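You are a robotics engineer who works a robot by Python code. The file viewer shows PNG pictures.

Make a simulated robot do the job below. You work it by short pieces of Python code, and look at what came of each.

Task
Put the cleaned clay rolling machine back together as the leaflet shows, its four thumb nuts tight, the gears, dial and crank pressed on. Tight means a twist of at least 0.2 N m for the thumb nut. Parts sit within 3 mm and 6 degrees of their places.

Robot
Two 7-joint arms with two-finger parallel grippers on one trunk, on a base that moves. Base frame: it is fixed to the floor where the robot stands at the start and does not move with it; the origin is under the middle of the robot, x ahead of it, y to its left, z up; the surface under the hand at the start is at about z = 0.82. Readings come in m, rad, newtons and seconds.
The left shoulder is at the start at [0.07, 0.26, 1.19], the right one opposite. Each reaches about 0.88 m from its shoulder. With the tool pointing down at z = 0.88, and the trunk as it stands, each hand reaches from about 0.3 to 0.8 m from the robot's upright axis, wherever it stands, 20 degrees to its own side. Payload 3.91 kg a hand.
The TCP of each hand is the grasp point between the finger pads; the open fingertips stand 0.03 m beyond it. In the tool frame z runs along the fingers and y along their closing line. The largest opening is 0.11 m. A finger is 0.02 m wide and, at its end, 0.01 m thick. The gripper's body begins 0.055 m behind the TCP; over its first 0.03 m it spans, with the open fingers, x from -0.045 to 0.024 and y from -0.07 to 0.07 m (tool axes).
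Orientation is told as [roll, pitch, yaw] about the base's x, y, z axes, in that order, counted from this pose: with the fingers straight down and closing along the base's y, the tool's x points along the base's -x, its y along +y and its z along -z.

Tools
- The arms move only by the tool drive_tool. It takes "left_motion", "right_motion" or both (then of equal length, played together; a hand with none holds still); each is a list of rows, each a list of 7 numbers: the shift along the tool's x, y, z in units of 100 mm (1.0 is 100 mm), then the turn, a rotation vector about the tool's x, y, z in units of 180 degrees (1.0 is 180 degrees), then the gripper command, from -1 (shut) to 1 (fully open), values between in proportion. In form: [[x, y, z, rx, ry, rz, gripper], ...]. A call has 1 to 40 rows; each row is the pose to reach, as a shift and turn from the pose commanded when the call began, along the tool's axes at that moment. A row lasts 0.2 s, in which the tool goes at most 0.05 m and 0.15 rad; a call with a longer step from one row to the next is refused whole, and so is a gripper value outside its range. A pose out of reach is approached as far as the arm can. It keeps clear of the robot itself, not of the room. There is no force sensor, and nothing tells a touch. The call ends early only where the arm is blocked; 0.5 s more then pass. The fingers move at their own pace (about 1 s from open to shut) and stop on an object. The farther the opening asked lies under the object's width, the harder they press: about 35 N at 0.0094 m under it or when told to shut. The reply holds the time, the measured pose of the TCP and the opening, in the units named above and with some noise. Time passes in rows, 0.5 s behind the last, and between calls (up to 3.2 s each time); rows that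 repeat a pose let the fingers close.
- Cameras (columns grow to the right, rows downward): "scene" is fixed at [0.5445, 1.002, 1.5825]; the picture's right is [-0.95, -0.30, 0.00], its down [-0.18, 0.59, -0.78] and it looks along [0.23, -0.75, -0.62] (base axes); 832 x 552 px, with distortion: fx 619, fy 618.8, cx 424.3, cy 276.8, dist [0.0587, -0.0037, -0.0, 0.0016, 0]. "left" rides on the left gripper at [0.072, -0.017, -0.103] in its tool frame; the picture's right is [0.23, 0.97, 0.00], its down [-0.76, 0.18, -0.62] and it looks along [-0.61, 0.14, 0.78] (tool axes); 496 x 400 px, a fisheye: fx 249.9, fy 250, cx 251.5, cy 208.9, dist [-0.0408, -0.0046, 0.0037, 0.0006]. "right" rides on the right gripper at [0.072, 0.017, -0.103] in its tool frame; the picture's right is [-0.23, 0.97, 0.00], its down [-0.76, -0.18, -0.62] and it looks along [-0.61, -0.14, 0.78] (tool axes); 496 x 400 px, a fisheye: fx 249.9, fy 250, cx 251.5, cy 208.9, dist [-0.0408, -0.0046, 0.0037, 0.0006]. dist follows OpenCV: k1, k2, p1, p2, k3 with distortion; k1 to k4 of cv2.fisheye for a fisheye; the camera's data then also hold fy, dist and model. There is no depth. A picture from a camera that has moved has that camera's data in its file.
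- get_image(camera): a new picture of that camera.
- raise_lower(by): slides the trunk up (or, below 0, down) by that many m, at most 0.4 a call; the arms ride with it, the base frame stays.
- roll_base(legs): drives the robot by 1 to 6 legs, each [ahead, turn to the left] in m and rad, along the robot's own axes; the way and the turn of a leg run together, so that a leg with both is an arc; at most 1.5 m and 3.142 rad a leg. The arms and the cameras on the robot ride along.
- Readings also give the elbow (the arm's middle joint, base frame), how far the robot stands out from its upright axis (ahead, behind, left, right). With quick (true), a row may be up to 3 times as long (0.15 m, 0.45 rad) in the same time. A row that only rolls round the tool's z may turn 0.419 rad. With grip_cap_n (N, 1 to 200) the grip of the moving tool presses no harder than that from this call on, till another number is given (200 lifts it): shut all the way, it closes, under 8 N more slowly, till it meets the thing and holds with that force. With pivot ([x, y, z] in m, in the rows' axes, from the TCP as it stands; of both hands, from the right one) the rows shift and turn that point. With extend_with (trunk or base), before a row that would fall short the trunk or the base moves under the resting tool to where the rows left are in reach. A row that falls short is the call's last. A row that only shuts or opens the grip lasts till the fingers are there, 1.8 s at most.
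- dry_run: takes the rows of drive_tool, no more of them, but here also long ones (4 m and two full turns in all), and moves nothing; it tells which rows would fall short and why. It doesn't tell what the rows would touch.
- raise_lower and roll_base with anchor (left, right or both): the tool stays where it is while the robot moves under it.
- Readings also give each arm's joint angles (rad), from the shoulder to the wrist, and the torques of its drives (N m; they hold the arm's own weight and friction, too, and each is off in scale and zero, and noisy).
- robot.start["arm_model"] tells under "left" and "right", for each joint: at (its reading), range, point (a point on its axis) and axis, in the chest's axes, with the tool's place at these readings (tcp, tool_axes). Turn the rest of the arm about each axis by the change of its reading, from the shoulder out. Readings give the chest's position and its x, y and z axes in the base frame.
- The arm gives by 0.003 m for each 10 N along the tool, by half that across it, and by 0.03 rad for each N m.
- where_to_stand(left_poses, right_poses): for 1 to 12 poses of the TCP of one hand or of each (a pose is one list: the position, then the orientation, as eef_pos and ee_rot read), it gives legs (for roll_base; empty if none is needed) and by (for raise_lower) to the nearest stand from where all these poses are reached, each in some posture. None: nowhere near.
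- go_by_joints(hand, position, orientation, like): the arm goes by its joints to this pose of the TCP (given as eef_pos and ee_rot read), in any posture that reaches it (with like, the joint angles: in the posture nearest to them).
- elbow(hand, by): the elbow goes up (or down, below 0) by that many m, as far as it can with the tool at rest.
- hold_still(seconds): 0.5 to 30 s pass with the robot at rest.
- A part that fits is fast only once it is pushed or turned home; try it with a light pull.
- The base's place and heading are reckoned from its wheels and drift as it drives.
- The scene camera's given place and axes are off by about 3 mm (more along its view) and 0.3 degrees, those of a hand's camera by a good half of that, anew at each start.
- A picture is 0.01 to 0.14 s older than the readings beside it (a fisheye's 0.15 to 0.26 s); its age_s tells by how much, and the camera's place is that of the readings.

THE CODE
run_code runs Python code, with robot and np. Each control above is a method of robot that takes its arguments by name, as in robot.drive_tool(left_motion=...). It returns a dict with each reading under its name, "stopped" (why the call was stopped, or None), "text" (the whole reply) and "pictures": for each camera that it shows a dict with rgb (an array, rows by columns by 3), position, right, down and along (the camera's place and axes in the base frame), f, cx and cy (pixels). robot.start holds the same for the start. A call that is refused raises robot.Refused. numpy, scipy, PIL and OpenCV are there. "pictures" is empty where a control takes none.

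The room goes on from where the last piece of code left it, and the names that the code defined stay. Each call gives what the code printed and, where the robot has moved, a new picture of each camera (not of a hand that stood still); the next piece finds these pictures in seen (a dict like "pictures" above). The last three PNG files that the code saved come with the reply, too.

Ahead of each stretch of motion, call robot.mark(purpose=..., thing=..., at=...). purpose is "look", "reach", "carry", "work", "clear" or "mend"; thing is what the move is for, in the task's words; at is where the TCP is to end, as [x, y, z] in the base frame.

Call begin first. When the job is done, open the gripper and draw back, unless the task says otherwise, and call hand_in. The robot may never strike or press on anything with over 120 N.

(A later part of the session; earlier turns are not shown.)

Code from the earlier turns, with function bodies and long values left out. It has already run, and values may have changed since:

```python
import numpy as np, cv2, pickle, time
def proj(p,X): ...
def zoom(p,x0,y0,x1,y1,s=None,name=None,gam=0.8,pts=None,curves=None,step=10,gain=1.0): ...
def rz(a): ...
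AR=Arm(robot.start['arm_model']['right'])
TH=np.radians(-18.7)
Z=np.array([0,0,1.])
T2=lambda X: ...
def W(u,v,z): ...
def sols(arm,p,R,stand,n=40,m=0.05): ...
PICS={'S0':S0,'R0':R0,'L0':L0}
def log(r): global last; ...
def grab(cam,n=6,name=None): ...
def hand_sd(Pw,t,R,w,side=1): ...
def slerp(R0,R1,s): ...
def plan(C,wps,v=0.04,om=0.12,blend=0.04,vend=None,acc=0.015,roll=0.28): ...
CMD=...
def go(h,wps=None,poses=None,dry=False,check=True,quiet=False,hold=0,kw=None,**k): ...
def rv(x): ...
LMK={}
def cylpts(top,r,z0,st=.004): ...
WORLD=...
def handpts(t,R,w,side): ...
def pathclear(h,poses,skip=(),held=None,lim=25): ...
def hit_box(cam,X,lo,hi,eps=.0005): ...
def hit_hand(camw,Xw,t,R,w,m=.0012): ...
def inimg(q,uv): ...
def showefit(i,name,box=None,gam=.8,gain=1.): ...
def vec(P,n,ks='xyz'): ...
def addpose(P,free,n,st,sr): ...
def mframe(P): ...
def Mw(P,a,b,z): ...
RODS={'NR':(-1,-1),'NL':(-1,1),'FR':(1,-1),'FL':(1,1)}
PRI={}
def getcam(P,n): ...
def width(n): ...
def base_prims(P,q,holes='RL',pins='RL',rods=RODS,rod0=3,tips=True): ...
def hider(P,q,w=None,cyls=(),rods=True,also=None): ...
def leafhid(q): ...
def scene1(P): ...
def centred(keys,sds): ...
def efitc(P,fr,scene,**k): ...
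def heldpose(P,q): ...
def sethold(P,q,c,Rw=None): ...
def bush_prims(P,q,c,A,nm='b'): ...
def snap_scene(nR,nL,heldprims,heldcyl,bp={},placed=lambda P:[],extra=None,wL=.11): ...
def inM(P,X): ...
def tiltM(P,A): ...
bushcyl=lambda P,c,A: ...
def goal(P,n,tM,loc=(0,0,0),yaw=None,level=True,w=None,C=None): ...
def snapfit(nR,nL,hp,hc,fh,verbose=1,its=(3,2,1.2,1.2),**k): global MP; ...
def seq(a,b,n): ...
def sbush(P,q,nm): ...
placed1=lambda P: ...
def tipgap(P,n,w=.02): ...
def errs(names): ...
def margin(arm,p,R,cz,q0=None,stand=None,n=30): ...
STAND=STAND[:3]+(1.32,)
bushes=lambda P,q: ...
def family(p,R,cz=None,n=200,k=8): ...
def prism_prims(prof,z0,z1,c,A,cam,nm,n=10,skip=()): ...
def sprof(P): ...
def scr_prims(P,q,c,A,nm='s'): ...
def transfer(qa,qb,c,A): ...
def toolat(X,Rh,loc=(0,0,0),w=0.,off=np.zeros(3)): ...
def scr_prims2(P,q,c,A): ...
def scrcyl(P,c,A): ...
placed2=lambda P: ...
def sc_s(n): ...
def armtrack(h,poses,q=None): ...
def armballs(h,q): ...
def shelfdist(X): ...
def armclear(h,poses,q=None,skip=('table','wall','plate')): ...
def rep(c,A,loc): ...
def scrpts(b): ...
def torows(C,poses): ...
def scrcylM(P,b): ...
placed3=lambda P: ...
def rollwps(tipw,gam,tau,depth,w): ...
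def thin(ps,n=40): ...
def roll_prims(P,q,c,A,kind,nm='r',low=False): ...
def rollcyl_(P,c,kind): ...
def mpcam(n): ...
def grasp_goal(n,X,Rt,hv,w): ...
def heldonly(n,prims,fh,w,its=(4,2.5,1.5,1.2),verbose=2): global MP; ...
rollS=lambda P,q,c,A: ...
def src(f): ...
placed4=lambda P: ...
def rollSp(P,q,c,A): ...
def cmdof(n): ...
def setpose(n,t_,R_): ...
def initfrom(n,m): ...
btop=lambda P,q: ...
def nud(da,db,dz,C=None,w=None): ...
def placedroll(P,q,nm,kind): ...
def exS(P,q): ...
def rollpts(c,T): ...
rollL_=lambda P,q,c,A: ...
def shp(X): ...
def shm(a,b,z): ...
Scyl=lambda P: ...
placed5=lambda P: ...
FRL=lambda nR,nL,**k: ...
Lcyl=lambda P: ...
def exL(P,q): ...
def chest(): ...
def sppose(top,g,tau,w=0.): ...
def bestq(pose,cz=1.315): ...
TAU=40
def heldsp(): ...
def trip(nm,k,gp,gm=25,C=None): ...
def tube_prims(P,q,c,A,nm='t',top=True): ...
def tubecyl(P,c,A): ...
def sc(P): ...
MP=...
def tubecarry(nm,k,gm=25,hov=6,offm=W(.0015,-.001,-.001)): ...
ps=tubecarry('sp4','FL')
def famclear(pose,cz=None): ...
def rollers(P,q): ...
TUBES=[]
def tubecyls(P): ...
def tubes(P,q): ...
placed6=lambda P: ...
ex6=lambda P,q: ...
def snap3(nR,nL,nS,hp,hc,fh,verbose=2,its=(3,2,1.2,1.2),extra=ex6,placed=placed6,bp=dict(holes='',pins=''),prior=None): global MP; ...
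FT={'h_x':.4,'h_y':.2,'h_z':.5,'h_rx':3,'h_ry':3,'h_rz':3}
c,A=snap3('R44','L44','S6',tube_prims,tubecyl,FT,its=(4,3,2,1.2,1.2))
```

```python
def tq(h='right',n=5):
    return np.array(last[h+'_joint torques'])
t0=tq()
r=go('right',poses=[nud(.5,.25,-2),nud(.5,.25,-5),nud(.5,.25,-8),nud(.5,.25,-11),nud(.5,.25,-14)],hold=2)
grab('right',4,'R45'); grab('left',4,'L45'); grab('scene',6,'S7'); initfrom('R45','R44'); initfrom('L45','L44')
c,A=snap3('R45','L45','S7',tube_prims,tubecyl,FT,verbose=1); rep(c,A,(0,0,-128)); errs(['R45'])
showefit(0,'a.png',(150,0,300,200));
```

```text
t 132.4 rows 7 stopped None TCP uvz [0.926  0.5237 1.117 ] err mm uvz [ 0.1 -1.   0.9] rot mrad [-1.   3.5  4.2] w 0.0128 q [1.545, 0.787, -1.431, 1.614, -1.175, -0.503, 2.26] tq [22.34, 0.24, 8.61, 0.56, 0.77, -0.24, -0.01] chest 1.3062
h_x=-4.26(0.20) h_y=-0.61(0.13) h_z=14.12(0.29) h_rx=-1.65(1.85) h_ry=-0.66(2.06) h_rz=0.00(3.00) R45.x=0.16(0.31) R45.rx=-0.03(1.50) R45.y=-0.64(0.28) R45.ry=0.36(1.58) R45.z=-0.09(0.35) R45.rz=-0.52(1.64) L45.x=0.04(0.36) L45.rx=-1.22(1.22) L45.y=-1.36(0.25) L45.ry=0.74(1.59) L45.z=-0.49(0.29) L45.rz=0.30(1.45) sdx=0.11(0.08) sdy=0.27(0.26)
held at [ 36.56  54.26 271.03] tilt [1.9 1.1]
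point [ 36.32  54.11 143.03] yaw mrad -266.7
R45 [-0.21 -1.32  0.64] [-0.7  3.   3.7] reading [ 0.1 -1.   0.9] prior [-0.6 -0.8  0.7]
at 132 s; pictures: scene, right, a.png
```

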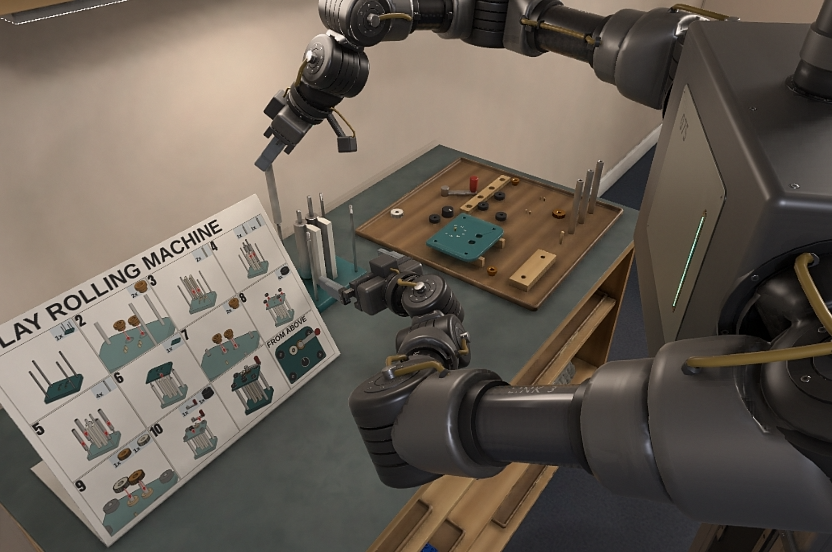

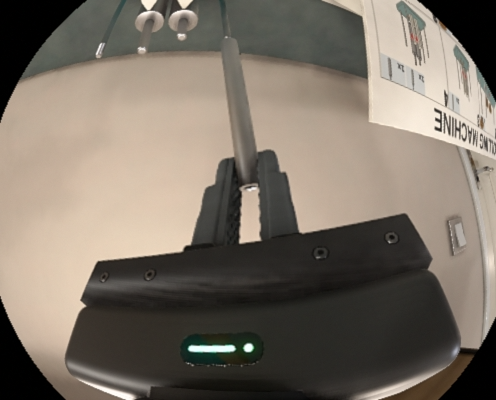

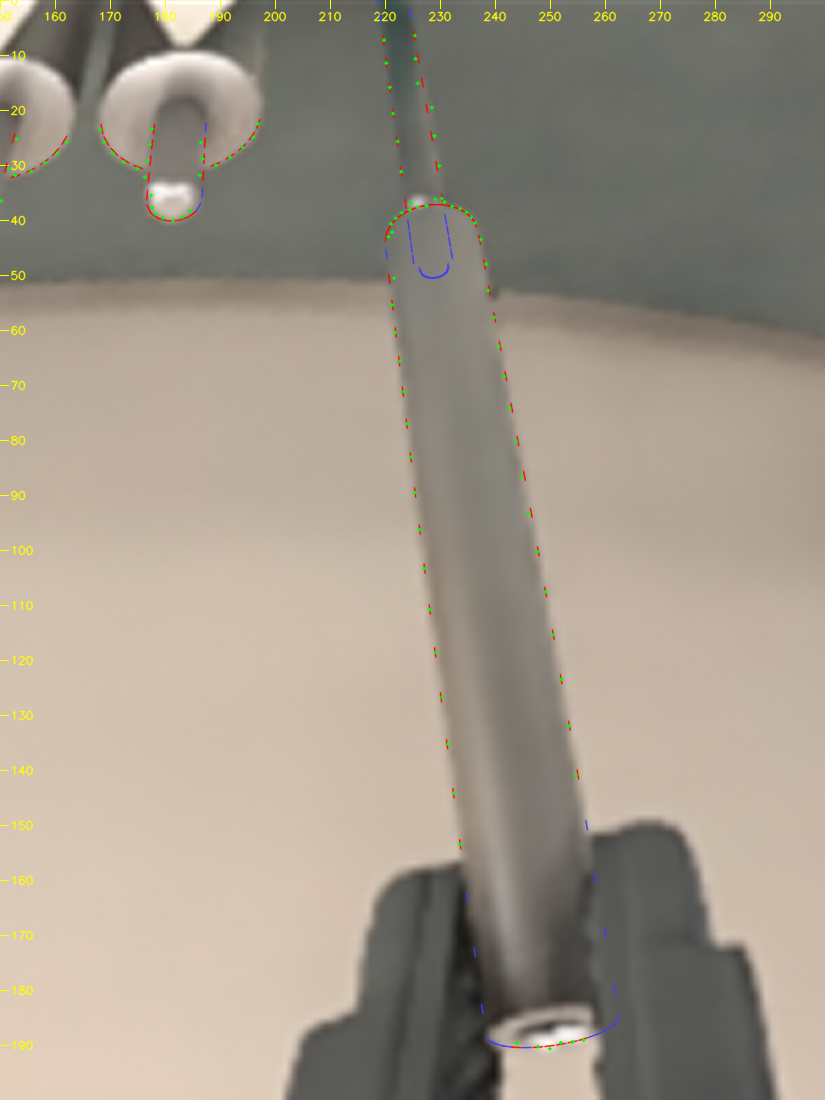

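```python
def gam(R): return np.degrees(np.arctan2(-R[1,0],-R[0,0])-TH)
def about(C,X,dg,d=np.zeros(3),w=None):
    R=rz(np.radians(dg)); return (X+R@(C[0]-X)+d,R@C[1],C[2] if w is None else w)
def posecl(pose,w,skip=(),h='right',lim=25):
    out={}; Wd=dict(WORLD); Wd['otherhand']=handpts(*CMD['left'],-1)
    for k,P in Wd.items():
        if k in skip: continue
        d=hand_sd(P,pose[0],pose[1],w,1); part=min(d,key=lambda x:d[x].min()); m=d[part].min()*1e3
        if m<lim: out[k]=(round(float(m),1),part)
    return out
for k in ('FL','NL','FR','NR'):
    a,b=RODS[k]
    for g in (0,12,25,40):
        p=sppose(Mw(MP,a*37,b*54,128),g,40); print(k,g,posecl(p,.022,skip=(k,)))
```

```text
FL 0 {'leaflet': (6.8, 'body'), 'NL': (13.2, 'body'), 'scrL': (10.7, 'finger'), 'rS': (2.0, 'finger')}
FL 12 {'leaflet': (16.2, 'body'), 'NL': (12.3, 'body'), 'scrL': (12.0, 'finger'), 'rS': (1.5, 'finger'), 'rL': (18.3, 'body')}
FL 25 {'NL': (11.6, 'body'), 'scrL': (15.9, 'finger'), 'rS': (0.9, 'finger'), 'rL': (8.7, 'body')}
FL 40 {'NL': (13.3, 'body'), 'FR': (23.9, 'body'), 'scrL': (18.8, 'finger'), 'rS': (-4.1, 'finger'), 'rL': (0.4, 'body')}
NL 0 {'scrL': (13.9, 'finger'), 'otherhand': (-9.6, 'cam')}
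NL 12 {'scrL': (16.1, 'finger'), 'otherhand': (-4.4, 'cam')}
NL 25 {'scrL': (15.6, 'finger'), 'otherhand': (16.0, 'cam')}
NL 40 {'NR': (23.8, 'body'), 'scrL': (12.2, 'finger')}
FR 0 {'NR': (13.3, 'body'), 'scrR': (10.0, 'finger'), 'rL': (1.6, 'finger')}
FR 12 {'NR': (12.4, 'body'), 'scrR': (12.4, 'finger'), 'rL': (5.8, 'finger')}
FR 25 {'NR': (11.6, 'body'), 'scrR': (15.6, 'finger'), 'rL': (7.1, 'finger')}
FR 40 {'NR': (13.2, 'body'), 'scrR': (18.8, 'finger'), 'rL': (3.9, 'finger')}
NR 0 {'scrR': (12.7, 'finger')}
NR 12 {'scrR': (12.6, 'finger')}
NR 25 {'scrR': (16.0, 'finger')}
NR 40 {'scrR': (20.7, 'finger')}
at 132 s; pictures: none, as the robot has not moved
```

```python
IDX=[45]
def look3(hp,hc,fh,verbose=0,scene=True,prev=None,**k):
    i=IDX[0]; j=i+1; IDX[0]=j
    grab('right',4,'R%d'%j); grab('left',4,'L%d'%j); initfrom('R%d'%j,prev or 'R%d'%i); initfrom('L%d'%j,lastL[0]); lastL[0]='L%d'%j
    if scene: grab('scene',6,'S%d'%j)
    c,A=snap3('R%d'%j,'L%d'%j,'S%d'%j if scene else None,hp,hc,fh,verbose=verbose,**k); errs(['R%d'%j]); return c,A
lastL=['L45']
def slide(da,db,dz,v=.015,vend=None):
    C=CMD['right']; return plan(C,[nud(da,db,dz)],v=v,acc=.008,vend=vend)
go('right',poses=slide(.5,-.2,-75),hold=2)
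c,A=look3(tube_prims,tubecyl,FT,verbose=1); rep(c,A,(0,0,-128)); showefit(0,'a.png',(90,0,320,200));
```

```text
t 134.3 rows 9 stopped None TCP uvz [0.9262 0.5241 1.0395] err mm uvz [-0.2 -0.5 -1.6] rot mrad [-4.2  3.1  3.7] w 0.0128 q [1.393, 0.785, -1.456, 1.58, -0.995, -0.581, 2.154] tq [22.85, -0.83, 9.05, 2.12, 1.27, 0.07, 0.05] chest 1.3062
h_x=-4.17(0.20) h_y=-0.63(0.13) h_z=14.20(0.28) h_rx=-4.26(1.82) h_ry=-1.18(2.14) h_rz=0.00(3.00) R46.x=0.33(0.17) R46.rx=-0.61(1.02) R46.y=-0.50(0.11) R46.ry=-0.85(1.32) R46.z=-0.08(0.18) R46.rz=-0.30(1.31) L46.x=-0.11(0.34) L46.rx=-0.75(1.26) L46.y=-1.79(0.26) L46.ry=0.48(1.59) L46.z=-0.11(0.29) L46.rz=0.17(1.44) sdx=0.15(0.14) sdy=0.38(0.92)
held at [ 36.88  55.14 194.28] tilt [0.3 7.3]
R46 [-0.38 -0.16 -1.  ] [-4.3  1.3  1.8] reading [-0.2 -0.5 -1.6] prior [-0.9  0.2 -0.9]
point [36.84 54.2  66.28] yaw mrad -268.6
at 134 s; pictures: scene, right, a.png
```

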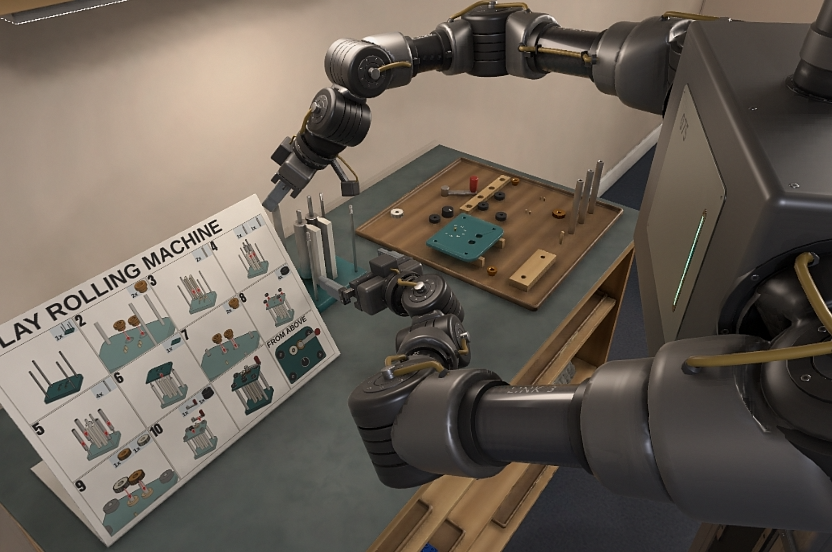

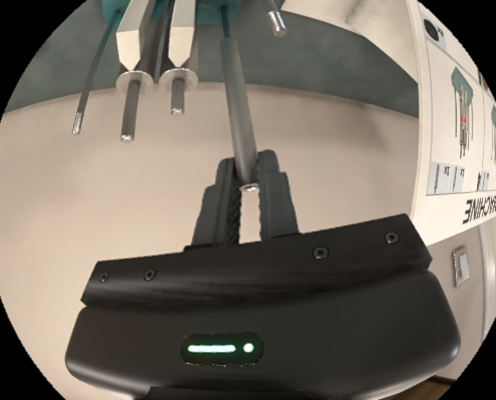

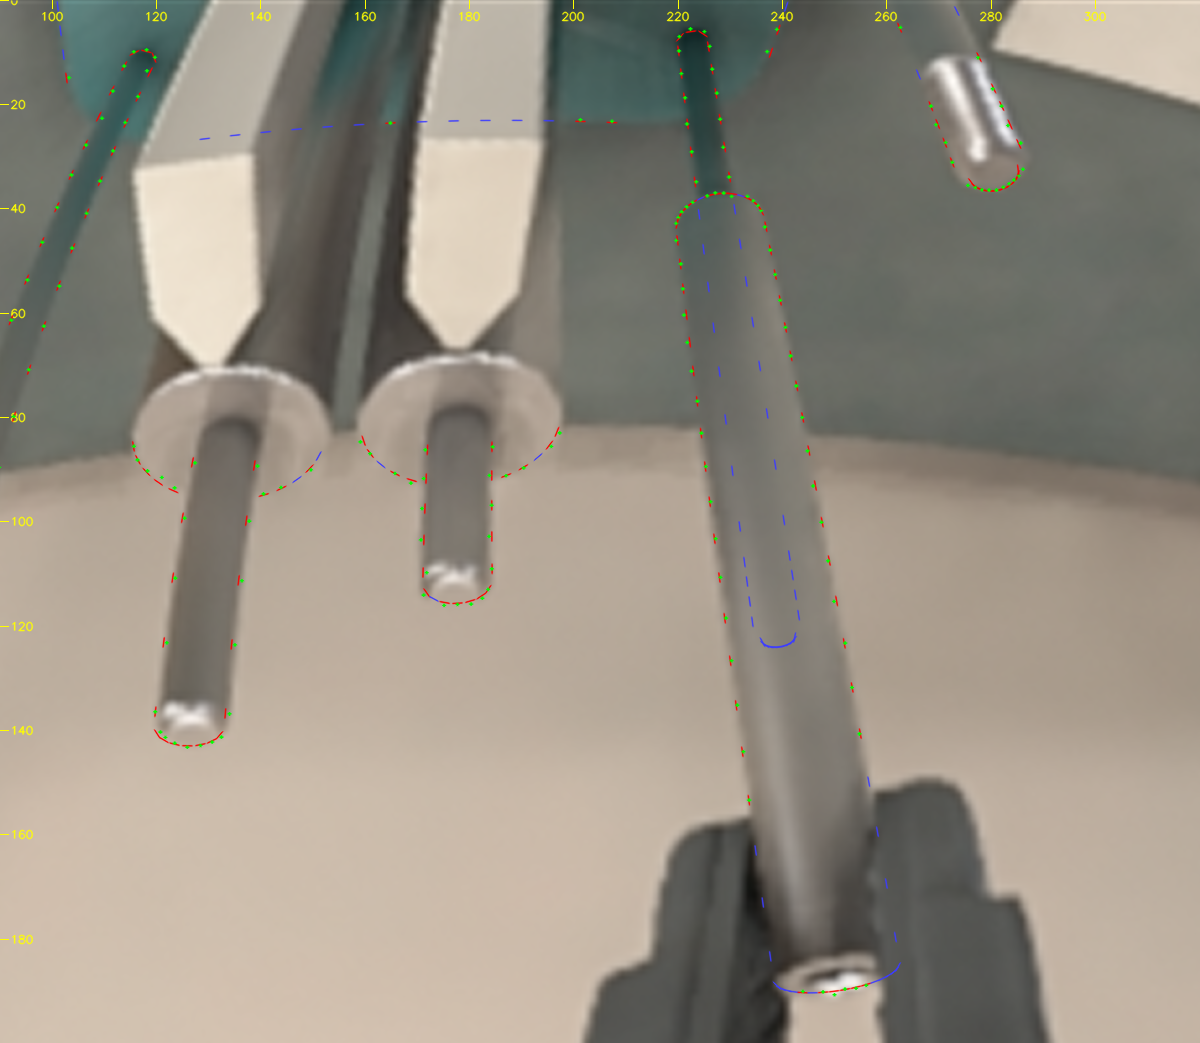

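```python
C=CMD['right']
go('right',poses=plan(C,[nud(.1,-1.2,-15),nud(.1,-1.4,-65.8)],v=.015,acc=.008,blend=.005,slow=(.006,.004)),hold=2)
c,A=look3(tube_prims,tubecyl,FT,verbose=1); rep(c,A,(0,0,-128)); showefit(0,'a.png',(90,0,320,240));
```

```text
t 136.2 rows 9 stopped None TCP uvz [0.926  0.5245 0.9754] err mm uvz [-0.4  1.3  0.1] rot mrad [0.2 2.9 2.9] w 0.0128 q [1.278, 0.775, -1.506, 1.515, -0.791, -0.6, 2.035] tq [22.99, 2.8, 8.5, 1.18, 1.0, -0.29, -0.06] chest 1.3082
h_x=-4.31(0.31) h_y=-0.58(0.13) h_z=14.36(0.42) h_rx=-4.04(2.01) h_ry=-1.78(2.45) h_rz=0.00(3.00) R47.x=0.07(0.18) R47.rx=-1.78(0.94) R47.y=-1.07(0.06) R47.ry=-0.60(1.23) R47.z=-0.97(0.09) R47.rz=0.09(1.58) L47.x=-0.10(0.36) L47.rx=-0.69(1.28) L47.y=-2.00(0.26) L47.ry=0.66(1.57) L47.z=-0.12(0.31) L47.rz=-0.09(1.42) sdx=0.20(0.16) sdy=0.41(0.96)
held at [ 37.7   54.09 129.01] tilt [-0.   3.4]
R47 [ 0.18 -0.   -0.45] [-0.4  1.5  3.7] reading [-0.4  1.3  0.1] prior [-0.2  1.   0.5]
point [37.71 53.66  1.01] yaw mrad -266.7
at 136 s; pictures: scene, right, a.png
```

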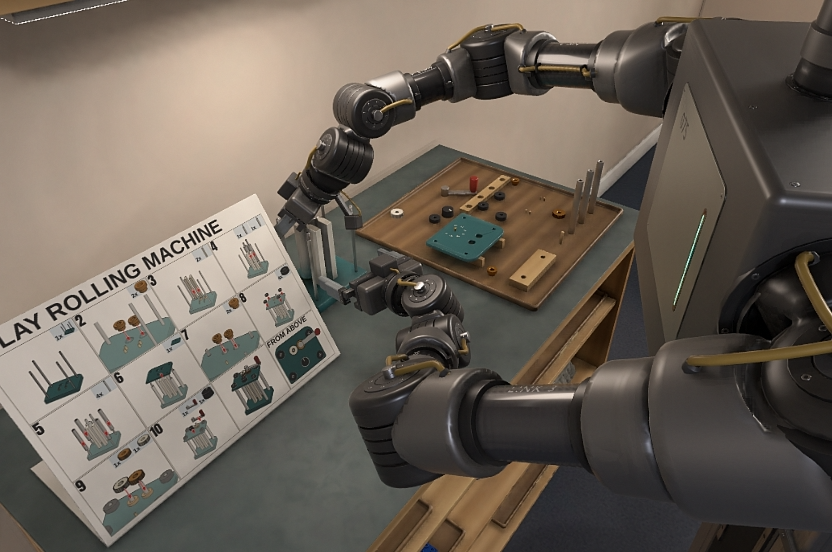

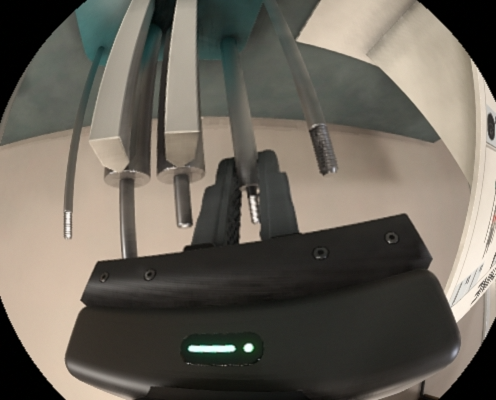

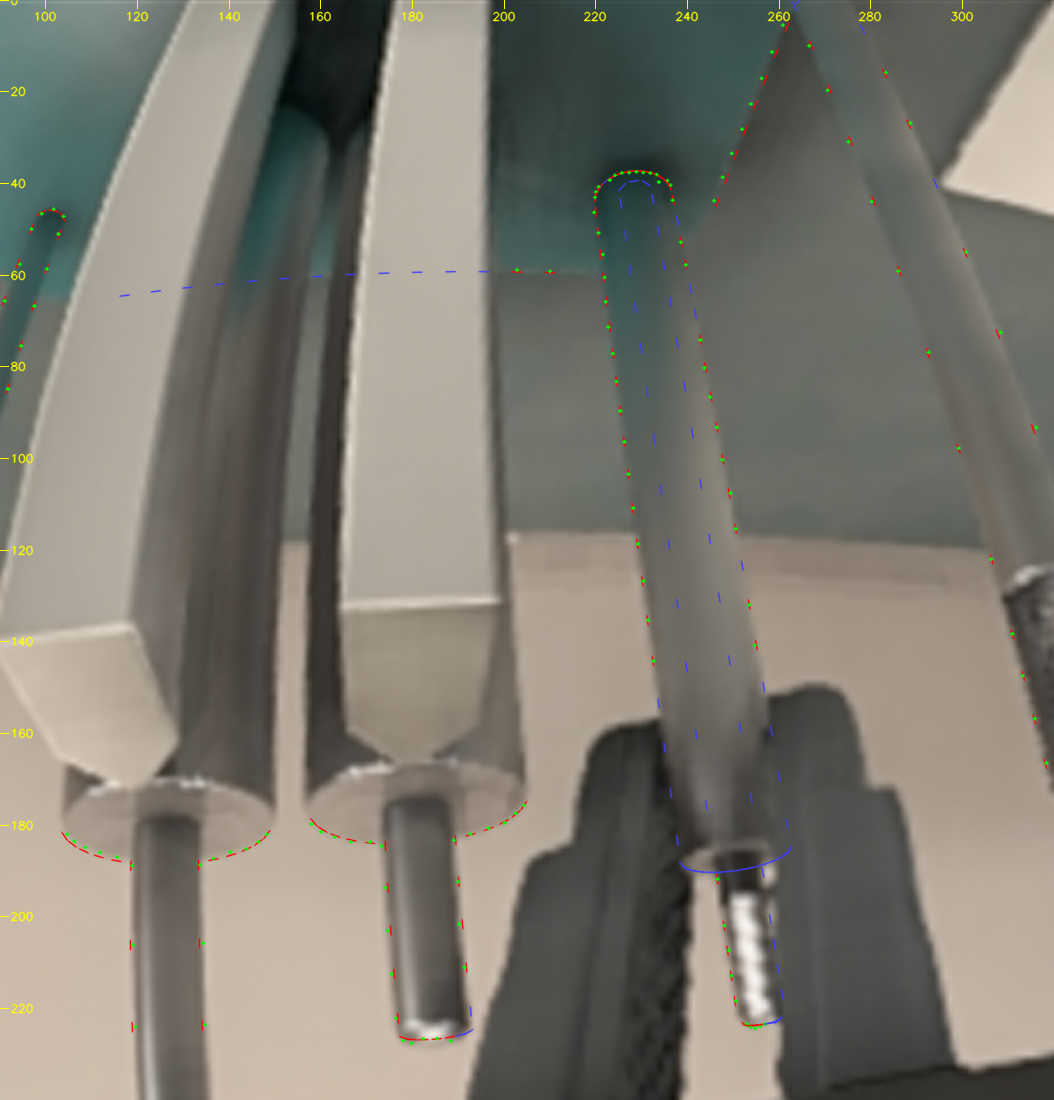

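```python
def nextspacer(nm,gp=60,ycorr=-.0015):
    C=CMD['right']; G=sppose(LMK[nm],gp,TAU,.03); G=(G[0]+G[1][:,1]*ycorr,G[1],.03); pre=(G[0]-G[1][:,2]*.04,G[1],.03)
    bk=-C[1][:,2].copy(); bk[2]=0; bk/=np.linalg.norm(bk)
    wps=[(C[0]+Z*.035+bk*.004,C[1],C[2]),(C[0]+Z*.085+bk*.012,C[1],.022),(W(.72,.25,1.05),slerp(C[1],G[1],.6),.03),pre,G]
    ps=plan(C,wps,v=.045,blend=[.015,.025,.08,.02],slow=(.02,.012))
    print(len(ps),pathclear('right',ps),armclear('right',ps)); return ps
robot.mark(purpose='clear',thing='spacer tube',at=[float(x) for x in CMD['right'][0]+Z*.08])
go('right',poses=[nud(-.2,0,-.7),nud(-.2,0,-.7,w=.018)],hold=1)
TUBES.append('FL'); WORLD['TFL']=cylpts(Mw(MP,37,54,128),.007,.838)
ps=nextspacer('sp3')
```

```text
t 137.3 rows 3 stopped None TCP uvz [0.9263 0.5249 0.9751] err mm uvz [0.  1.7 0.5] rot mrad [1.6 3.6 4.1] w 0.0175 q [1.276, 0.773, -1.504, 1.513, -0.791, -0.6, 2.033] tq [21.48, 1.67, 8.31, 2.01, 0.89, -0.14, -0.04] chest 1.3082
21 {'NL': (16.1, 'body', 0), 'FL': (5.7, 'finger', 0), 'scrL': (17.9, 'finger', 0), 'rS': (3.4, 'finger', 0), 'rL': (12.9, 'body', 0), 'TFL': (1.7, 'finger', 0), 'sp3': (7.9, 'finger', 19), 'sp2': (14.1, 'finger', 18)} {'qend': [1.17, 2.09, -2.12, 1.75, -0.2, 0.61, 0.75], 'ikerr': np.float64(0.0001)}
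at 137 s; pictures: scene, right
```

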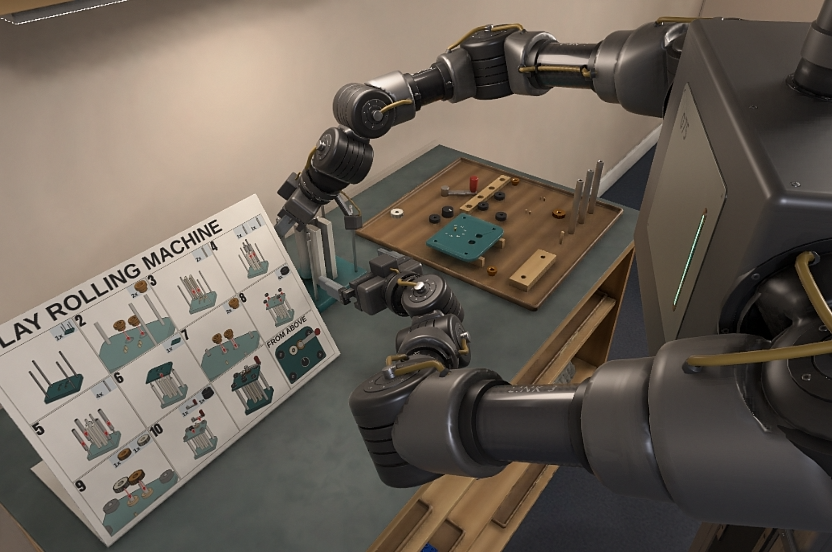

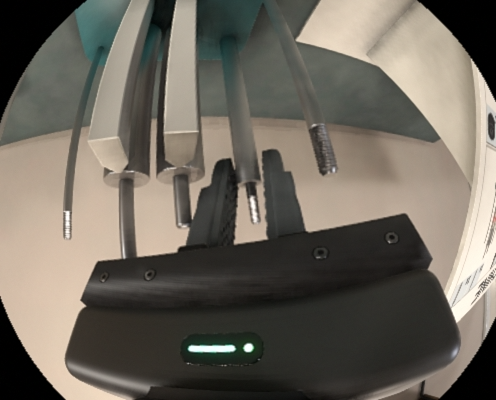

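```python
def clearfrom(ps,i,h='right',**k):
    sv=CMD[h]; CMD[h]=ps[i]
    try: return pathclear(h,ps[i+1:],**k)
    finally: CMD[h]=sv
d=clearfrom(ps,3); print(d)
assert all(v[0]>5 for v in d.values())
def pickcheck(n,nm):
    global MP
    q=mpcam(n); sethold(MP,q,LMK[nm]+W(.0012,-.0005,.0004))
    return heldonly(n,tube_prims,{'h_x':2,'h_y':2,'h_z':1,'h_rx':4,'h_ry':4,'h_rz':4},width(n))
robot.mark(purpose='reach',thing='spacer tube',at=[float(x) for x in ps[-1][0]])
go('right',poses=ps,hold=2);
grab('right',4,'P1'); pickcheck('P1','sp3'); showefit(0,'a.png',(140,0,340,220));
```

```text
{'sp3': (7.9, 'finger', 15), 'sp2': (14.1, 'finger', 14)}
t 142.4 rows 23 stopped None TCP uvz [0.582  0.0238 0.9587] err mm uvz [ 0.5  1.  -0.4] rot mrad [-0.8 -3.1  1.6] w 0.0298 q [1.18, 2.098, -2.103, 1.761, -0.23, 0.604, 0.74] tq [-3.27, 6.28, 5.38, -0.48, 0.6, 0.72, -0.02] chest 1.3022
h_x=-4.00(0.35) h_y=0.05(0.15) h_z=10.64(0.50) h_rx=-4.18(2.38) h_ry=-0.84(3.05) h_rz=-0.00(4.00)
   tbody:40/0.03/0.10 ttop:16/-0.04/0.25 tbot:14/-0.08/0.13
[0.587  0.0329 0.9529] [-2.1813  3.6569]
at 142 s; pictures: scene, right, a.png
```

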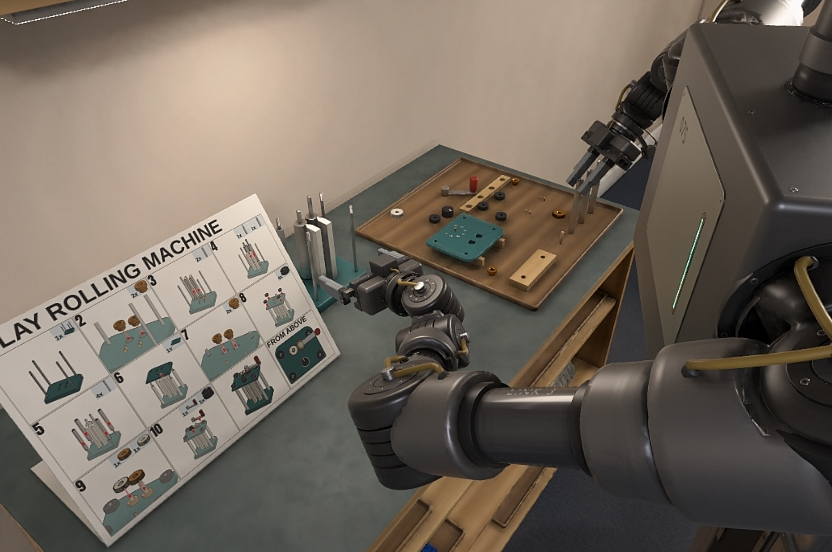

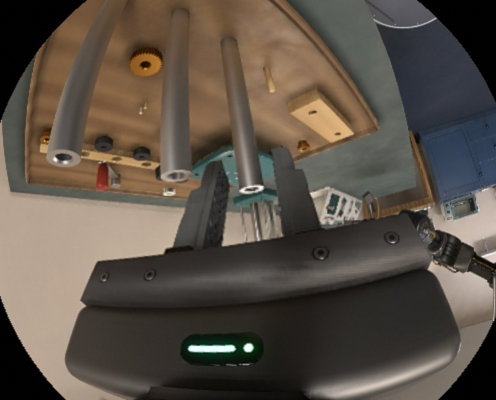

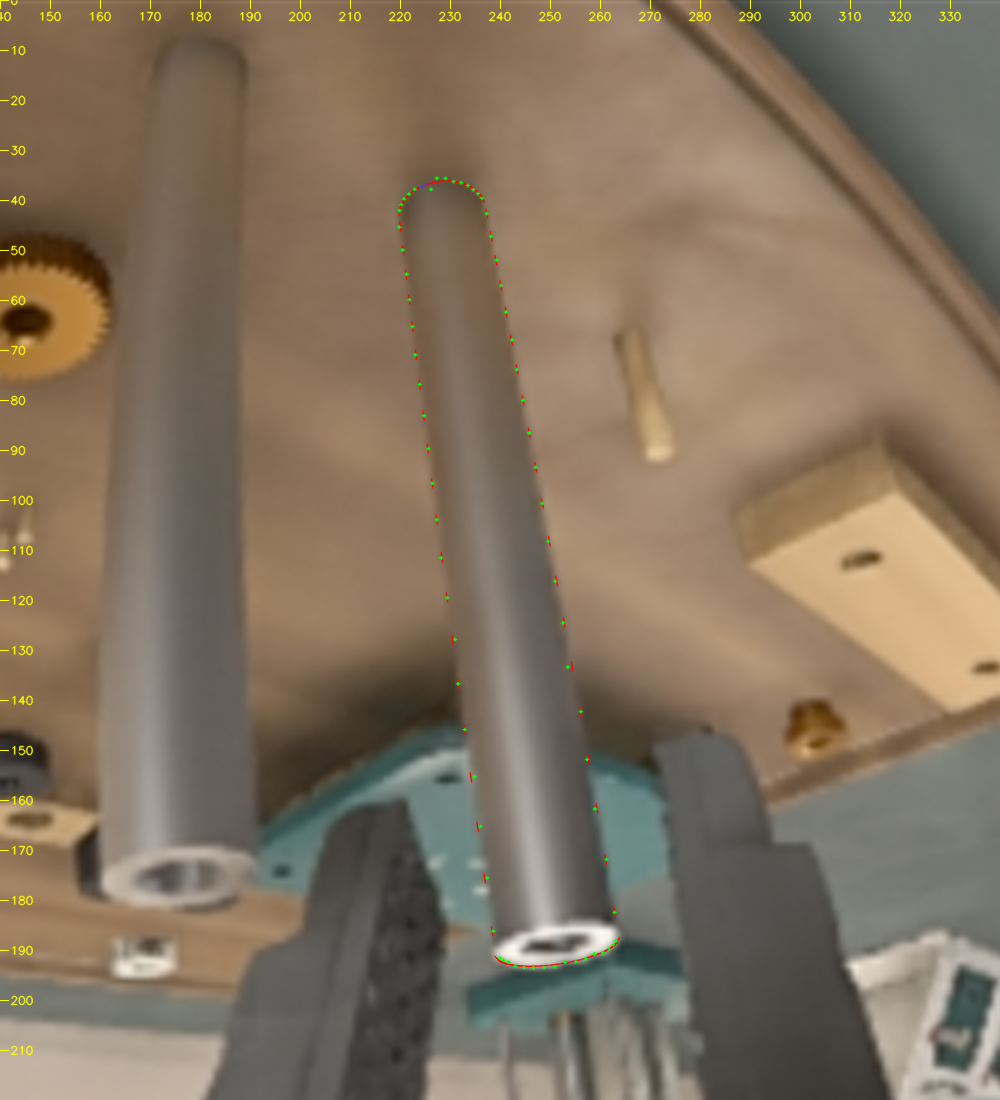

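```python
def closeon(n,prims,w_after,cap=None,wmid=.022):
    C=CMD['right']; p1=C[0]+C[1][:,1]*(MP['h_y']+.55)*1e-3
    go('right',poses=[(p1,C[1],wmid),(p1,C[1],0.)],hold=1,kw=dict(grip_cap_n=cap) if cap else None)
    grab('right',4,n+'c'); initfrom(n+'c',n); MP['h_y']=-.55
    return heldonly(n+'c',prims,{'h_x':1,'h_y':.4,'h_z':.6,'h_rx':5,'h_ry':5,'h_rz':5},w_after)
closeon('P1',tube_prims,.013)
def tubecarry(nm,k,gm=25,hov=5,offm=W(.0003,-.0013,.0008)):
    a,b=RODS[k]; a*=37; b*=54; C=CMD['right']; WORLD.pop(nm,None)
    Rh=rz(np.radians(gm-gam(C[1])))
    H=toolat(Mw(MP,a,b,150.5+hov),Rh,(0,0,-128),0.,offm)
    d=H[0]-C[0]; d[2]=0; d/=np.linalg.norm(d)
    wps=[(C[0]+Z*.066,C[1],0.),(H[0]-d*.24+Z*.008,slerp(C[1],H[1],.8),0.),(H[0]-d*.035+Z*.012,H[1],0.),H]
    ps=plan(C,wps,v=.045,blend=[.02,.08,.015],slow=(.02,.012))
    print(len(ps),pathclear('right',ps,held=heldsp()),armclear('right',ps)); return ps
ps=tubecarry('sp3','NL',40); famclear(ps[-1])
assert abs(last['right_gripper_width']-.013)<.002
robot.mark(purpose='carry',thing='spacer tube',at=[float(x) for x in ps[-1][0]-Z*.1555])
go('right',poses=ps,hold=2);
c,A=look3(tube_prims,tubecyl,FT,verbose=2,prev='R44',its=(4,3,2,1.2,1.2)); rep(c,A,(0,0,-128))
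showefit(0,'a.png',(60,0,300,200)); showefit(1,'b.png',(160,100,340,250)); showefit(2,'c.png',(245,140,375,290));
```

```text
t 144.3 rows 3 stopped None TCP uvz [0.5806 0.0227 0.9585] err mm uvz [-0.4 -0.3 -0.6] rot mrad [0.3 0.7 2.8] w 0.0126 q [1.18, 2.101, -2.105, 1.761, -0.23, 0.606, 0.74] tq [-3.22, 6.42, 5.67, -0.5, 0.7, 0.72, -0.1] chest 1.3022
h_x=-4.52(0.33) h_y=-0.43(0.17) h_z=10.84(0.43) h_rx=-3.56(2.61) h_ry=-1.80(3.20) h_rz=0.00(5.00)
   tbody:33/0.12/0.15 ttop:8/0.02/0.18 tbot:13/0.01/0.06
[0.5872 0.0334 0.9531] [-2.8848  2.7558]
19 {'table': (6.2, 'held', 0), 'sp2': (18.1, 'finger', 0), 'NL': (1.4, 'held', 18)} {'qend': [1.28, 0.84, -0.96, 1.87, -1.42, -0.5, 2.12], 'ikerr': np.float64(0.0001)}
[ 2.23  0.69 -2.56  1.95 -0.45 -0.26  2.42] 87 1 [0.741 0.411 1.338]
[ 2.15  0.76 -2.38  1.95 -0.59 -0.28  2.38] 86 1 [0.742 0.41  1.338]
[ 1.71  0.91 -1.65  1.92 -1.03 -0.37  2.23] 80 1 [0.749 0.406 1.337]
[ 1.51  0.91 -1.35  1.9  -1.2  -0.42  2.19] 77 1 [0.753 0.404 1.337]
[ 1.34  0.87 -1.06  1.88 -1.36 -0.48  2.14] 73 1 [0.757 0.403 1.336]
[ 1.28  0.84 -0.96  1.88 -1.42 -0.5   2.13] 72 1 [0.759 0.402 1.336]
[ 1.24  0.82 -0.89  1.87 -1.47 -0.52  2.12] 71 1 [0.76  0.401 1.335]
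t 148.6 rows 21 stopped None TCP uvz [0.8549 0.5236 1.1263] err mm uvz [-0.  -0.1  0.6] rot mrad [ 1.5 -2.3 -4. ] w 0.0126 q [1.457, 0.897, -1.274, 1.894, -1.229, -0.445, 2.169] tq [19.33, 0.86, 8.71, 1.07, 1.01, -0.25, -0.1] chest 1.3071
h_x=-4.56(0.21) h_y=-0.45(0.13) h_z=11.53(0.29) h_rx=-3.20(1.87) h_ry=-2.32(2.11) h_rz=0.00(3.00) R48.x=0.55(0.31) R48.rx=-0.46(1.25) R48.y=0.05(0.25) R48.ry=-0.96(1.36) R48.z=-0.24(0.29) R48.rz=-0.63(1.38) L48.x=-0.08(0.33) L48.rx=-0.40(1.20) L48.y=-1.68(0.25) L48.ry=0.35(1.57) L48.z=-0.44(0.29) L48.rz=0.30(1.38) sdx=0.17(0.08) sdy=0.52(0.24)
   thrNR:3/-0.32/0.32 tipNR:10/-0.15/0.21 rodNL:10/0.27/0.54 thrNL:6/-0.49/0.49 rodFR:28/0.04/0.10 thrFR:8/0.18/0.25 footFR:3/-0.34/0.34 rodFL:2/-0.13/0.13 thrFL:8/0.19/0.58 eF:2/0.23/0.23 eL:6/0.05/0.05 tbody:31/0.07/0.14 ttop:6/0.55/0.55 tbot:11/-0.03/0.19 Sshaft:10/0.08/0.36 Ssh:10/-0.30/0.30 Stip:4/-0.78/0.78 Lshaft:10/0.10/0.45 Lsh:10/-0.12/0.26 Ltip:5/0.38/0.38 TFLbody:31/-0.02/0.24 TFLtop:8/0.14/0.22 TFLbot:15/-0.63/0.63
   rodNR:23/-0.08/0.10 tipNR:3/-0.61/0.61 footNR:3/0.25/0.25 rodNL:20/0.12/0.33 footNL:3/-0.12/0.12 rodFR:24/-0.16/0.16 tipFR:3/0.52/0.52 footFR:3/0.21/0.21 eN:14/0.04/0.09 eR:10/0.07/0.12 tbody:8/-0.17/0.17 tbot:5/-0.08/0.20 Sshaft:5/0.04/0.09 Lshaft:7/-0.54/0.54 TFLbody:39/0.23/0.29 TFLbot:2/0.19/0.19 TFLtop:1/0.66/0.66
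   rodNR:26/0.05/0.11 rodNL:14/-0.12/0.14 rodFR:8/0.10/0.12 rodFL:2/-0.09/0.09 tbody:30/0.10/0.20 tbot:15/0.04/0.08 Sshaft:5/0.05/0.07 Lshaft:10/0.10/0.16 TFLbody:6/-0.17/0.38 TFLtop:6/0.93/0.93
held at [-36.96  55.39 282.46] tilt [-3.2 -1.1]
R48 [-0.07 -0.16  0.24] [ 0.7 -2.7 -4.6] reading [-0.  -0.1  0.6] prior [-0.6 -0.4  0.5]
point [-36.56  55.53 154.47] yaw mrad -13.2
at 149 s; pictures: scene, right, a.png, b.png, c.png
```

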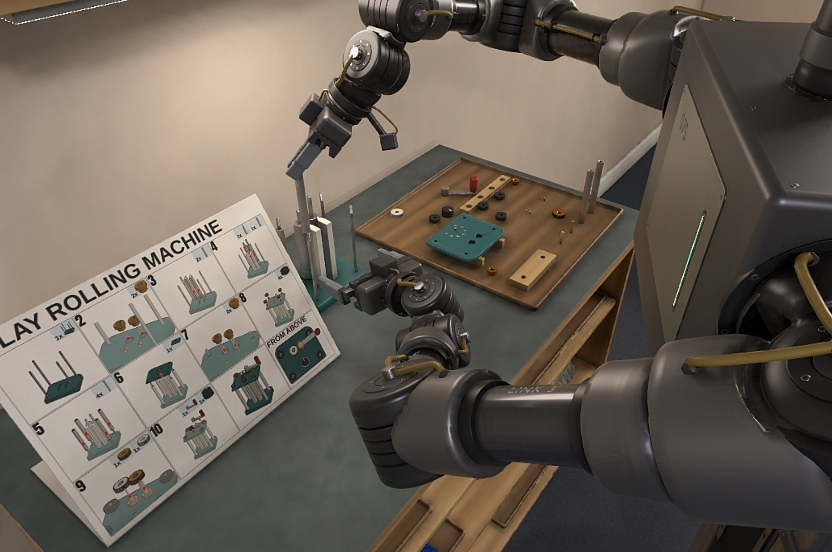

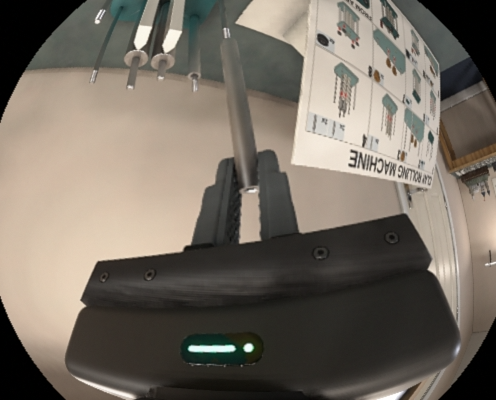

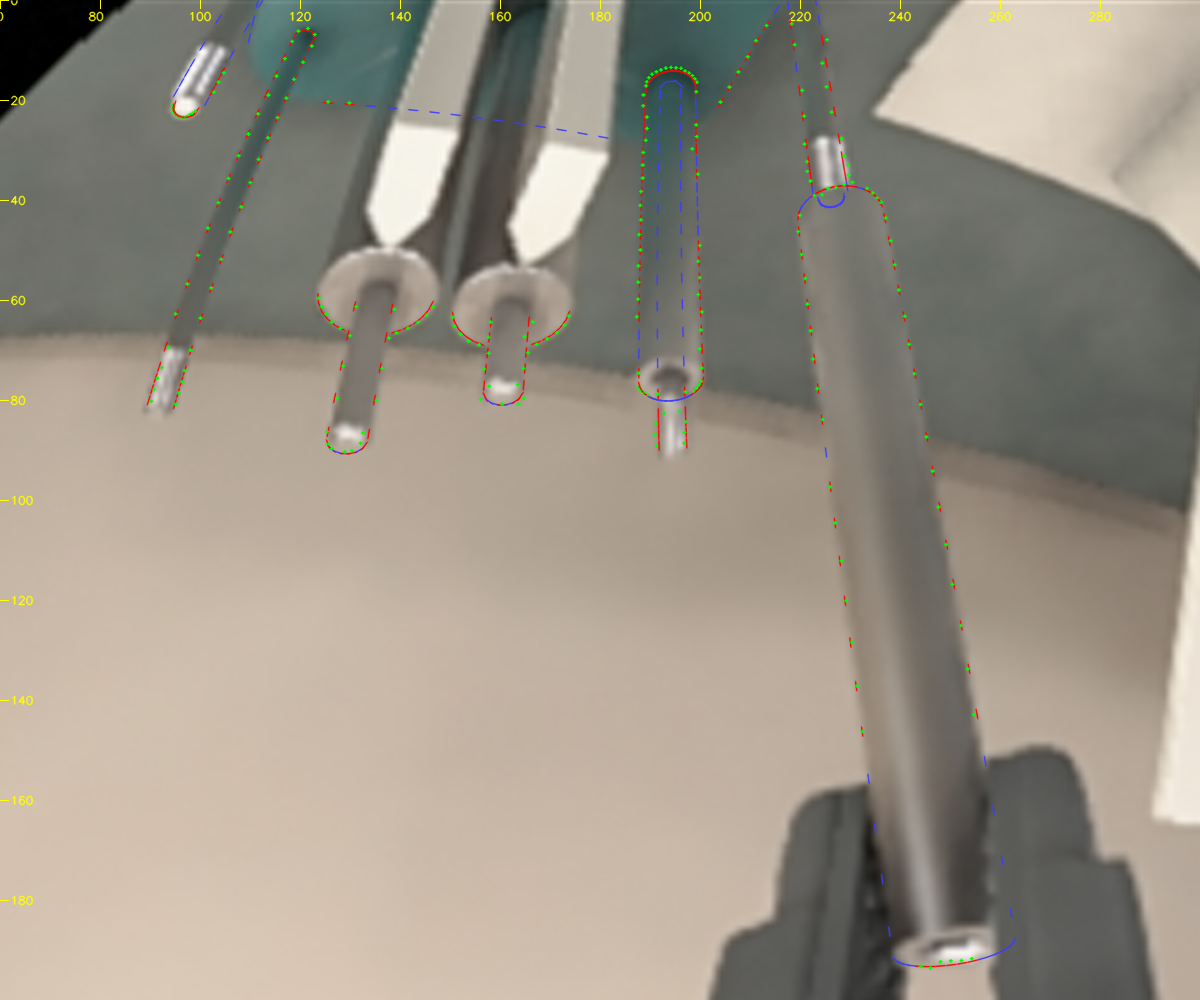

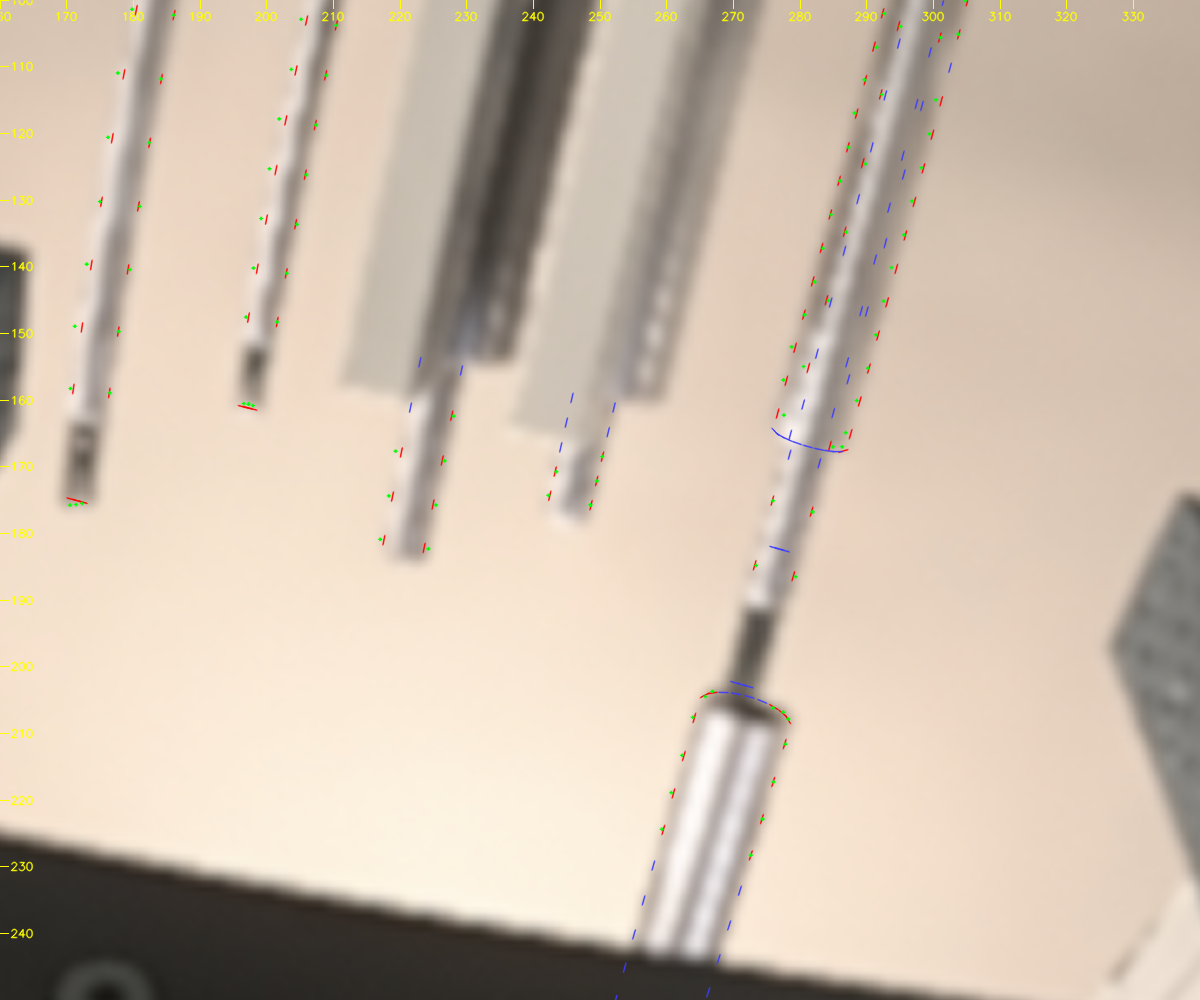

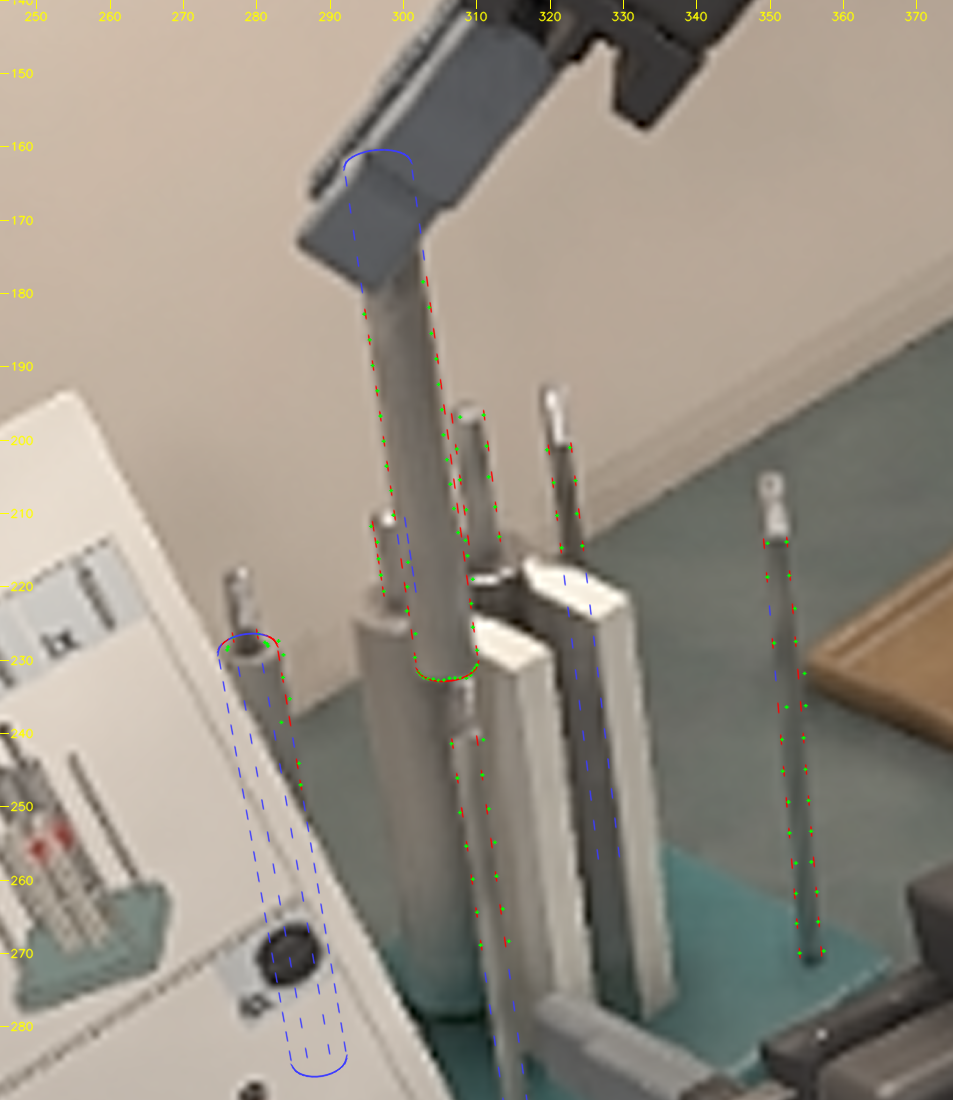

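```python
go('right',poses=[nud(-.45,-1.55,-.5),nud(-.45,-1.55,-2),nud(-.45,-1.55,-4.5),nud(-.45,-1.55,-7.5),nud(-.45,-1.55,-11)],hold=2)
c,A=look3(tube_prims,tubecyl,FT,verbose=1); rep(c,A,(0,0,-128)); showefit(0,'a.png',(150,0,300,200));
```

```text
t 150.2 rows 7 stopped None TCP uvz [0.8532 0.5237 1.1142] err mm uvz [-1.3  1.5 -0.5] rot mrad [ 1.5 -2.3 -4. ] w 0.0126 q [1.429, 0.901, -1.278, 1.894, -1.201, -0.463, 2.15] tq [19.56, 1.23, 8.64, 0.98, 0.99, -0.33, -0.1] chest 1.3071
h_x=-4.67(0.21) h_y=-0.47(0.13) h_z=11.91(0.29) h_rx=-3.59(1.89) h_ry=-2.50(2.11) h_rz=0.00(3.00) R49.x=0.36(0.30) R49.rx=-1.14(1.22) R49.y=-0.74(0.24) R49.ry=-0.49(1.36) R49.z=0.41(0.28) R49.rz=-2.18(1.37) L49.x=-0.52(0.32) L49.rx=-0.92(1.19) L49.y=-1.59(0.24) L49.ry=0.54(1.56) L49.z=-0.14(0.29) L49.rz=0.23(1.39) sdx=0.16(0.09) sdy=0.59(0.25)
held at [-37.8   54.64 271.39] tilt [-4.  -0.2]
R49 [-0.72  0.46  0.38] [ 0.2 -3.3 -5.9] reading [-1.3  1.5 -0.5] prior [-1.3  1.1 -0. ]
point [-37.29  54.67 143.39] yaw mrad -14.6
at 150 s; pictures: scene, right, a.png
```

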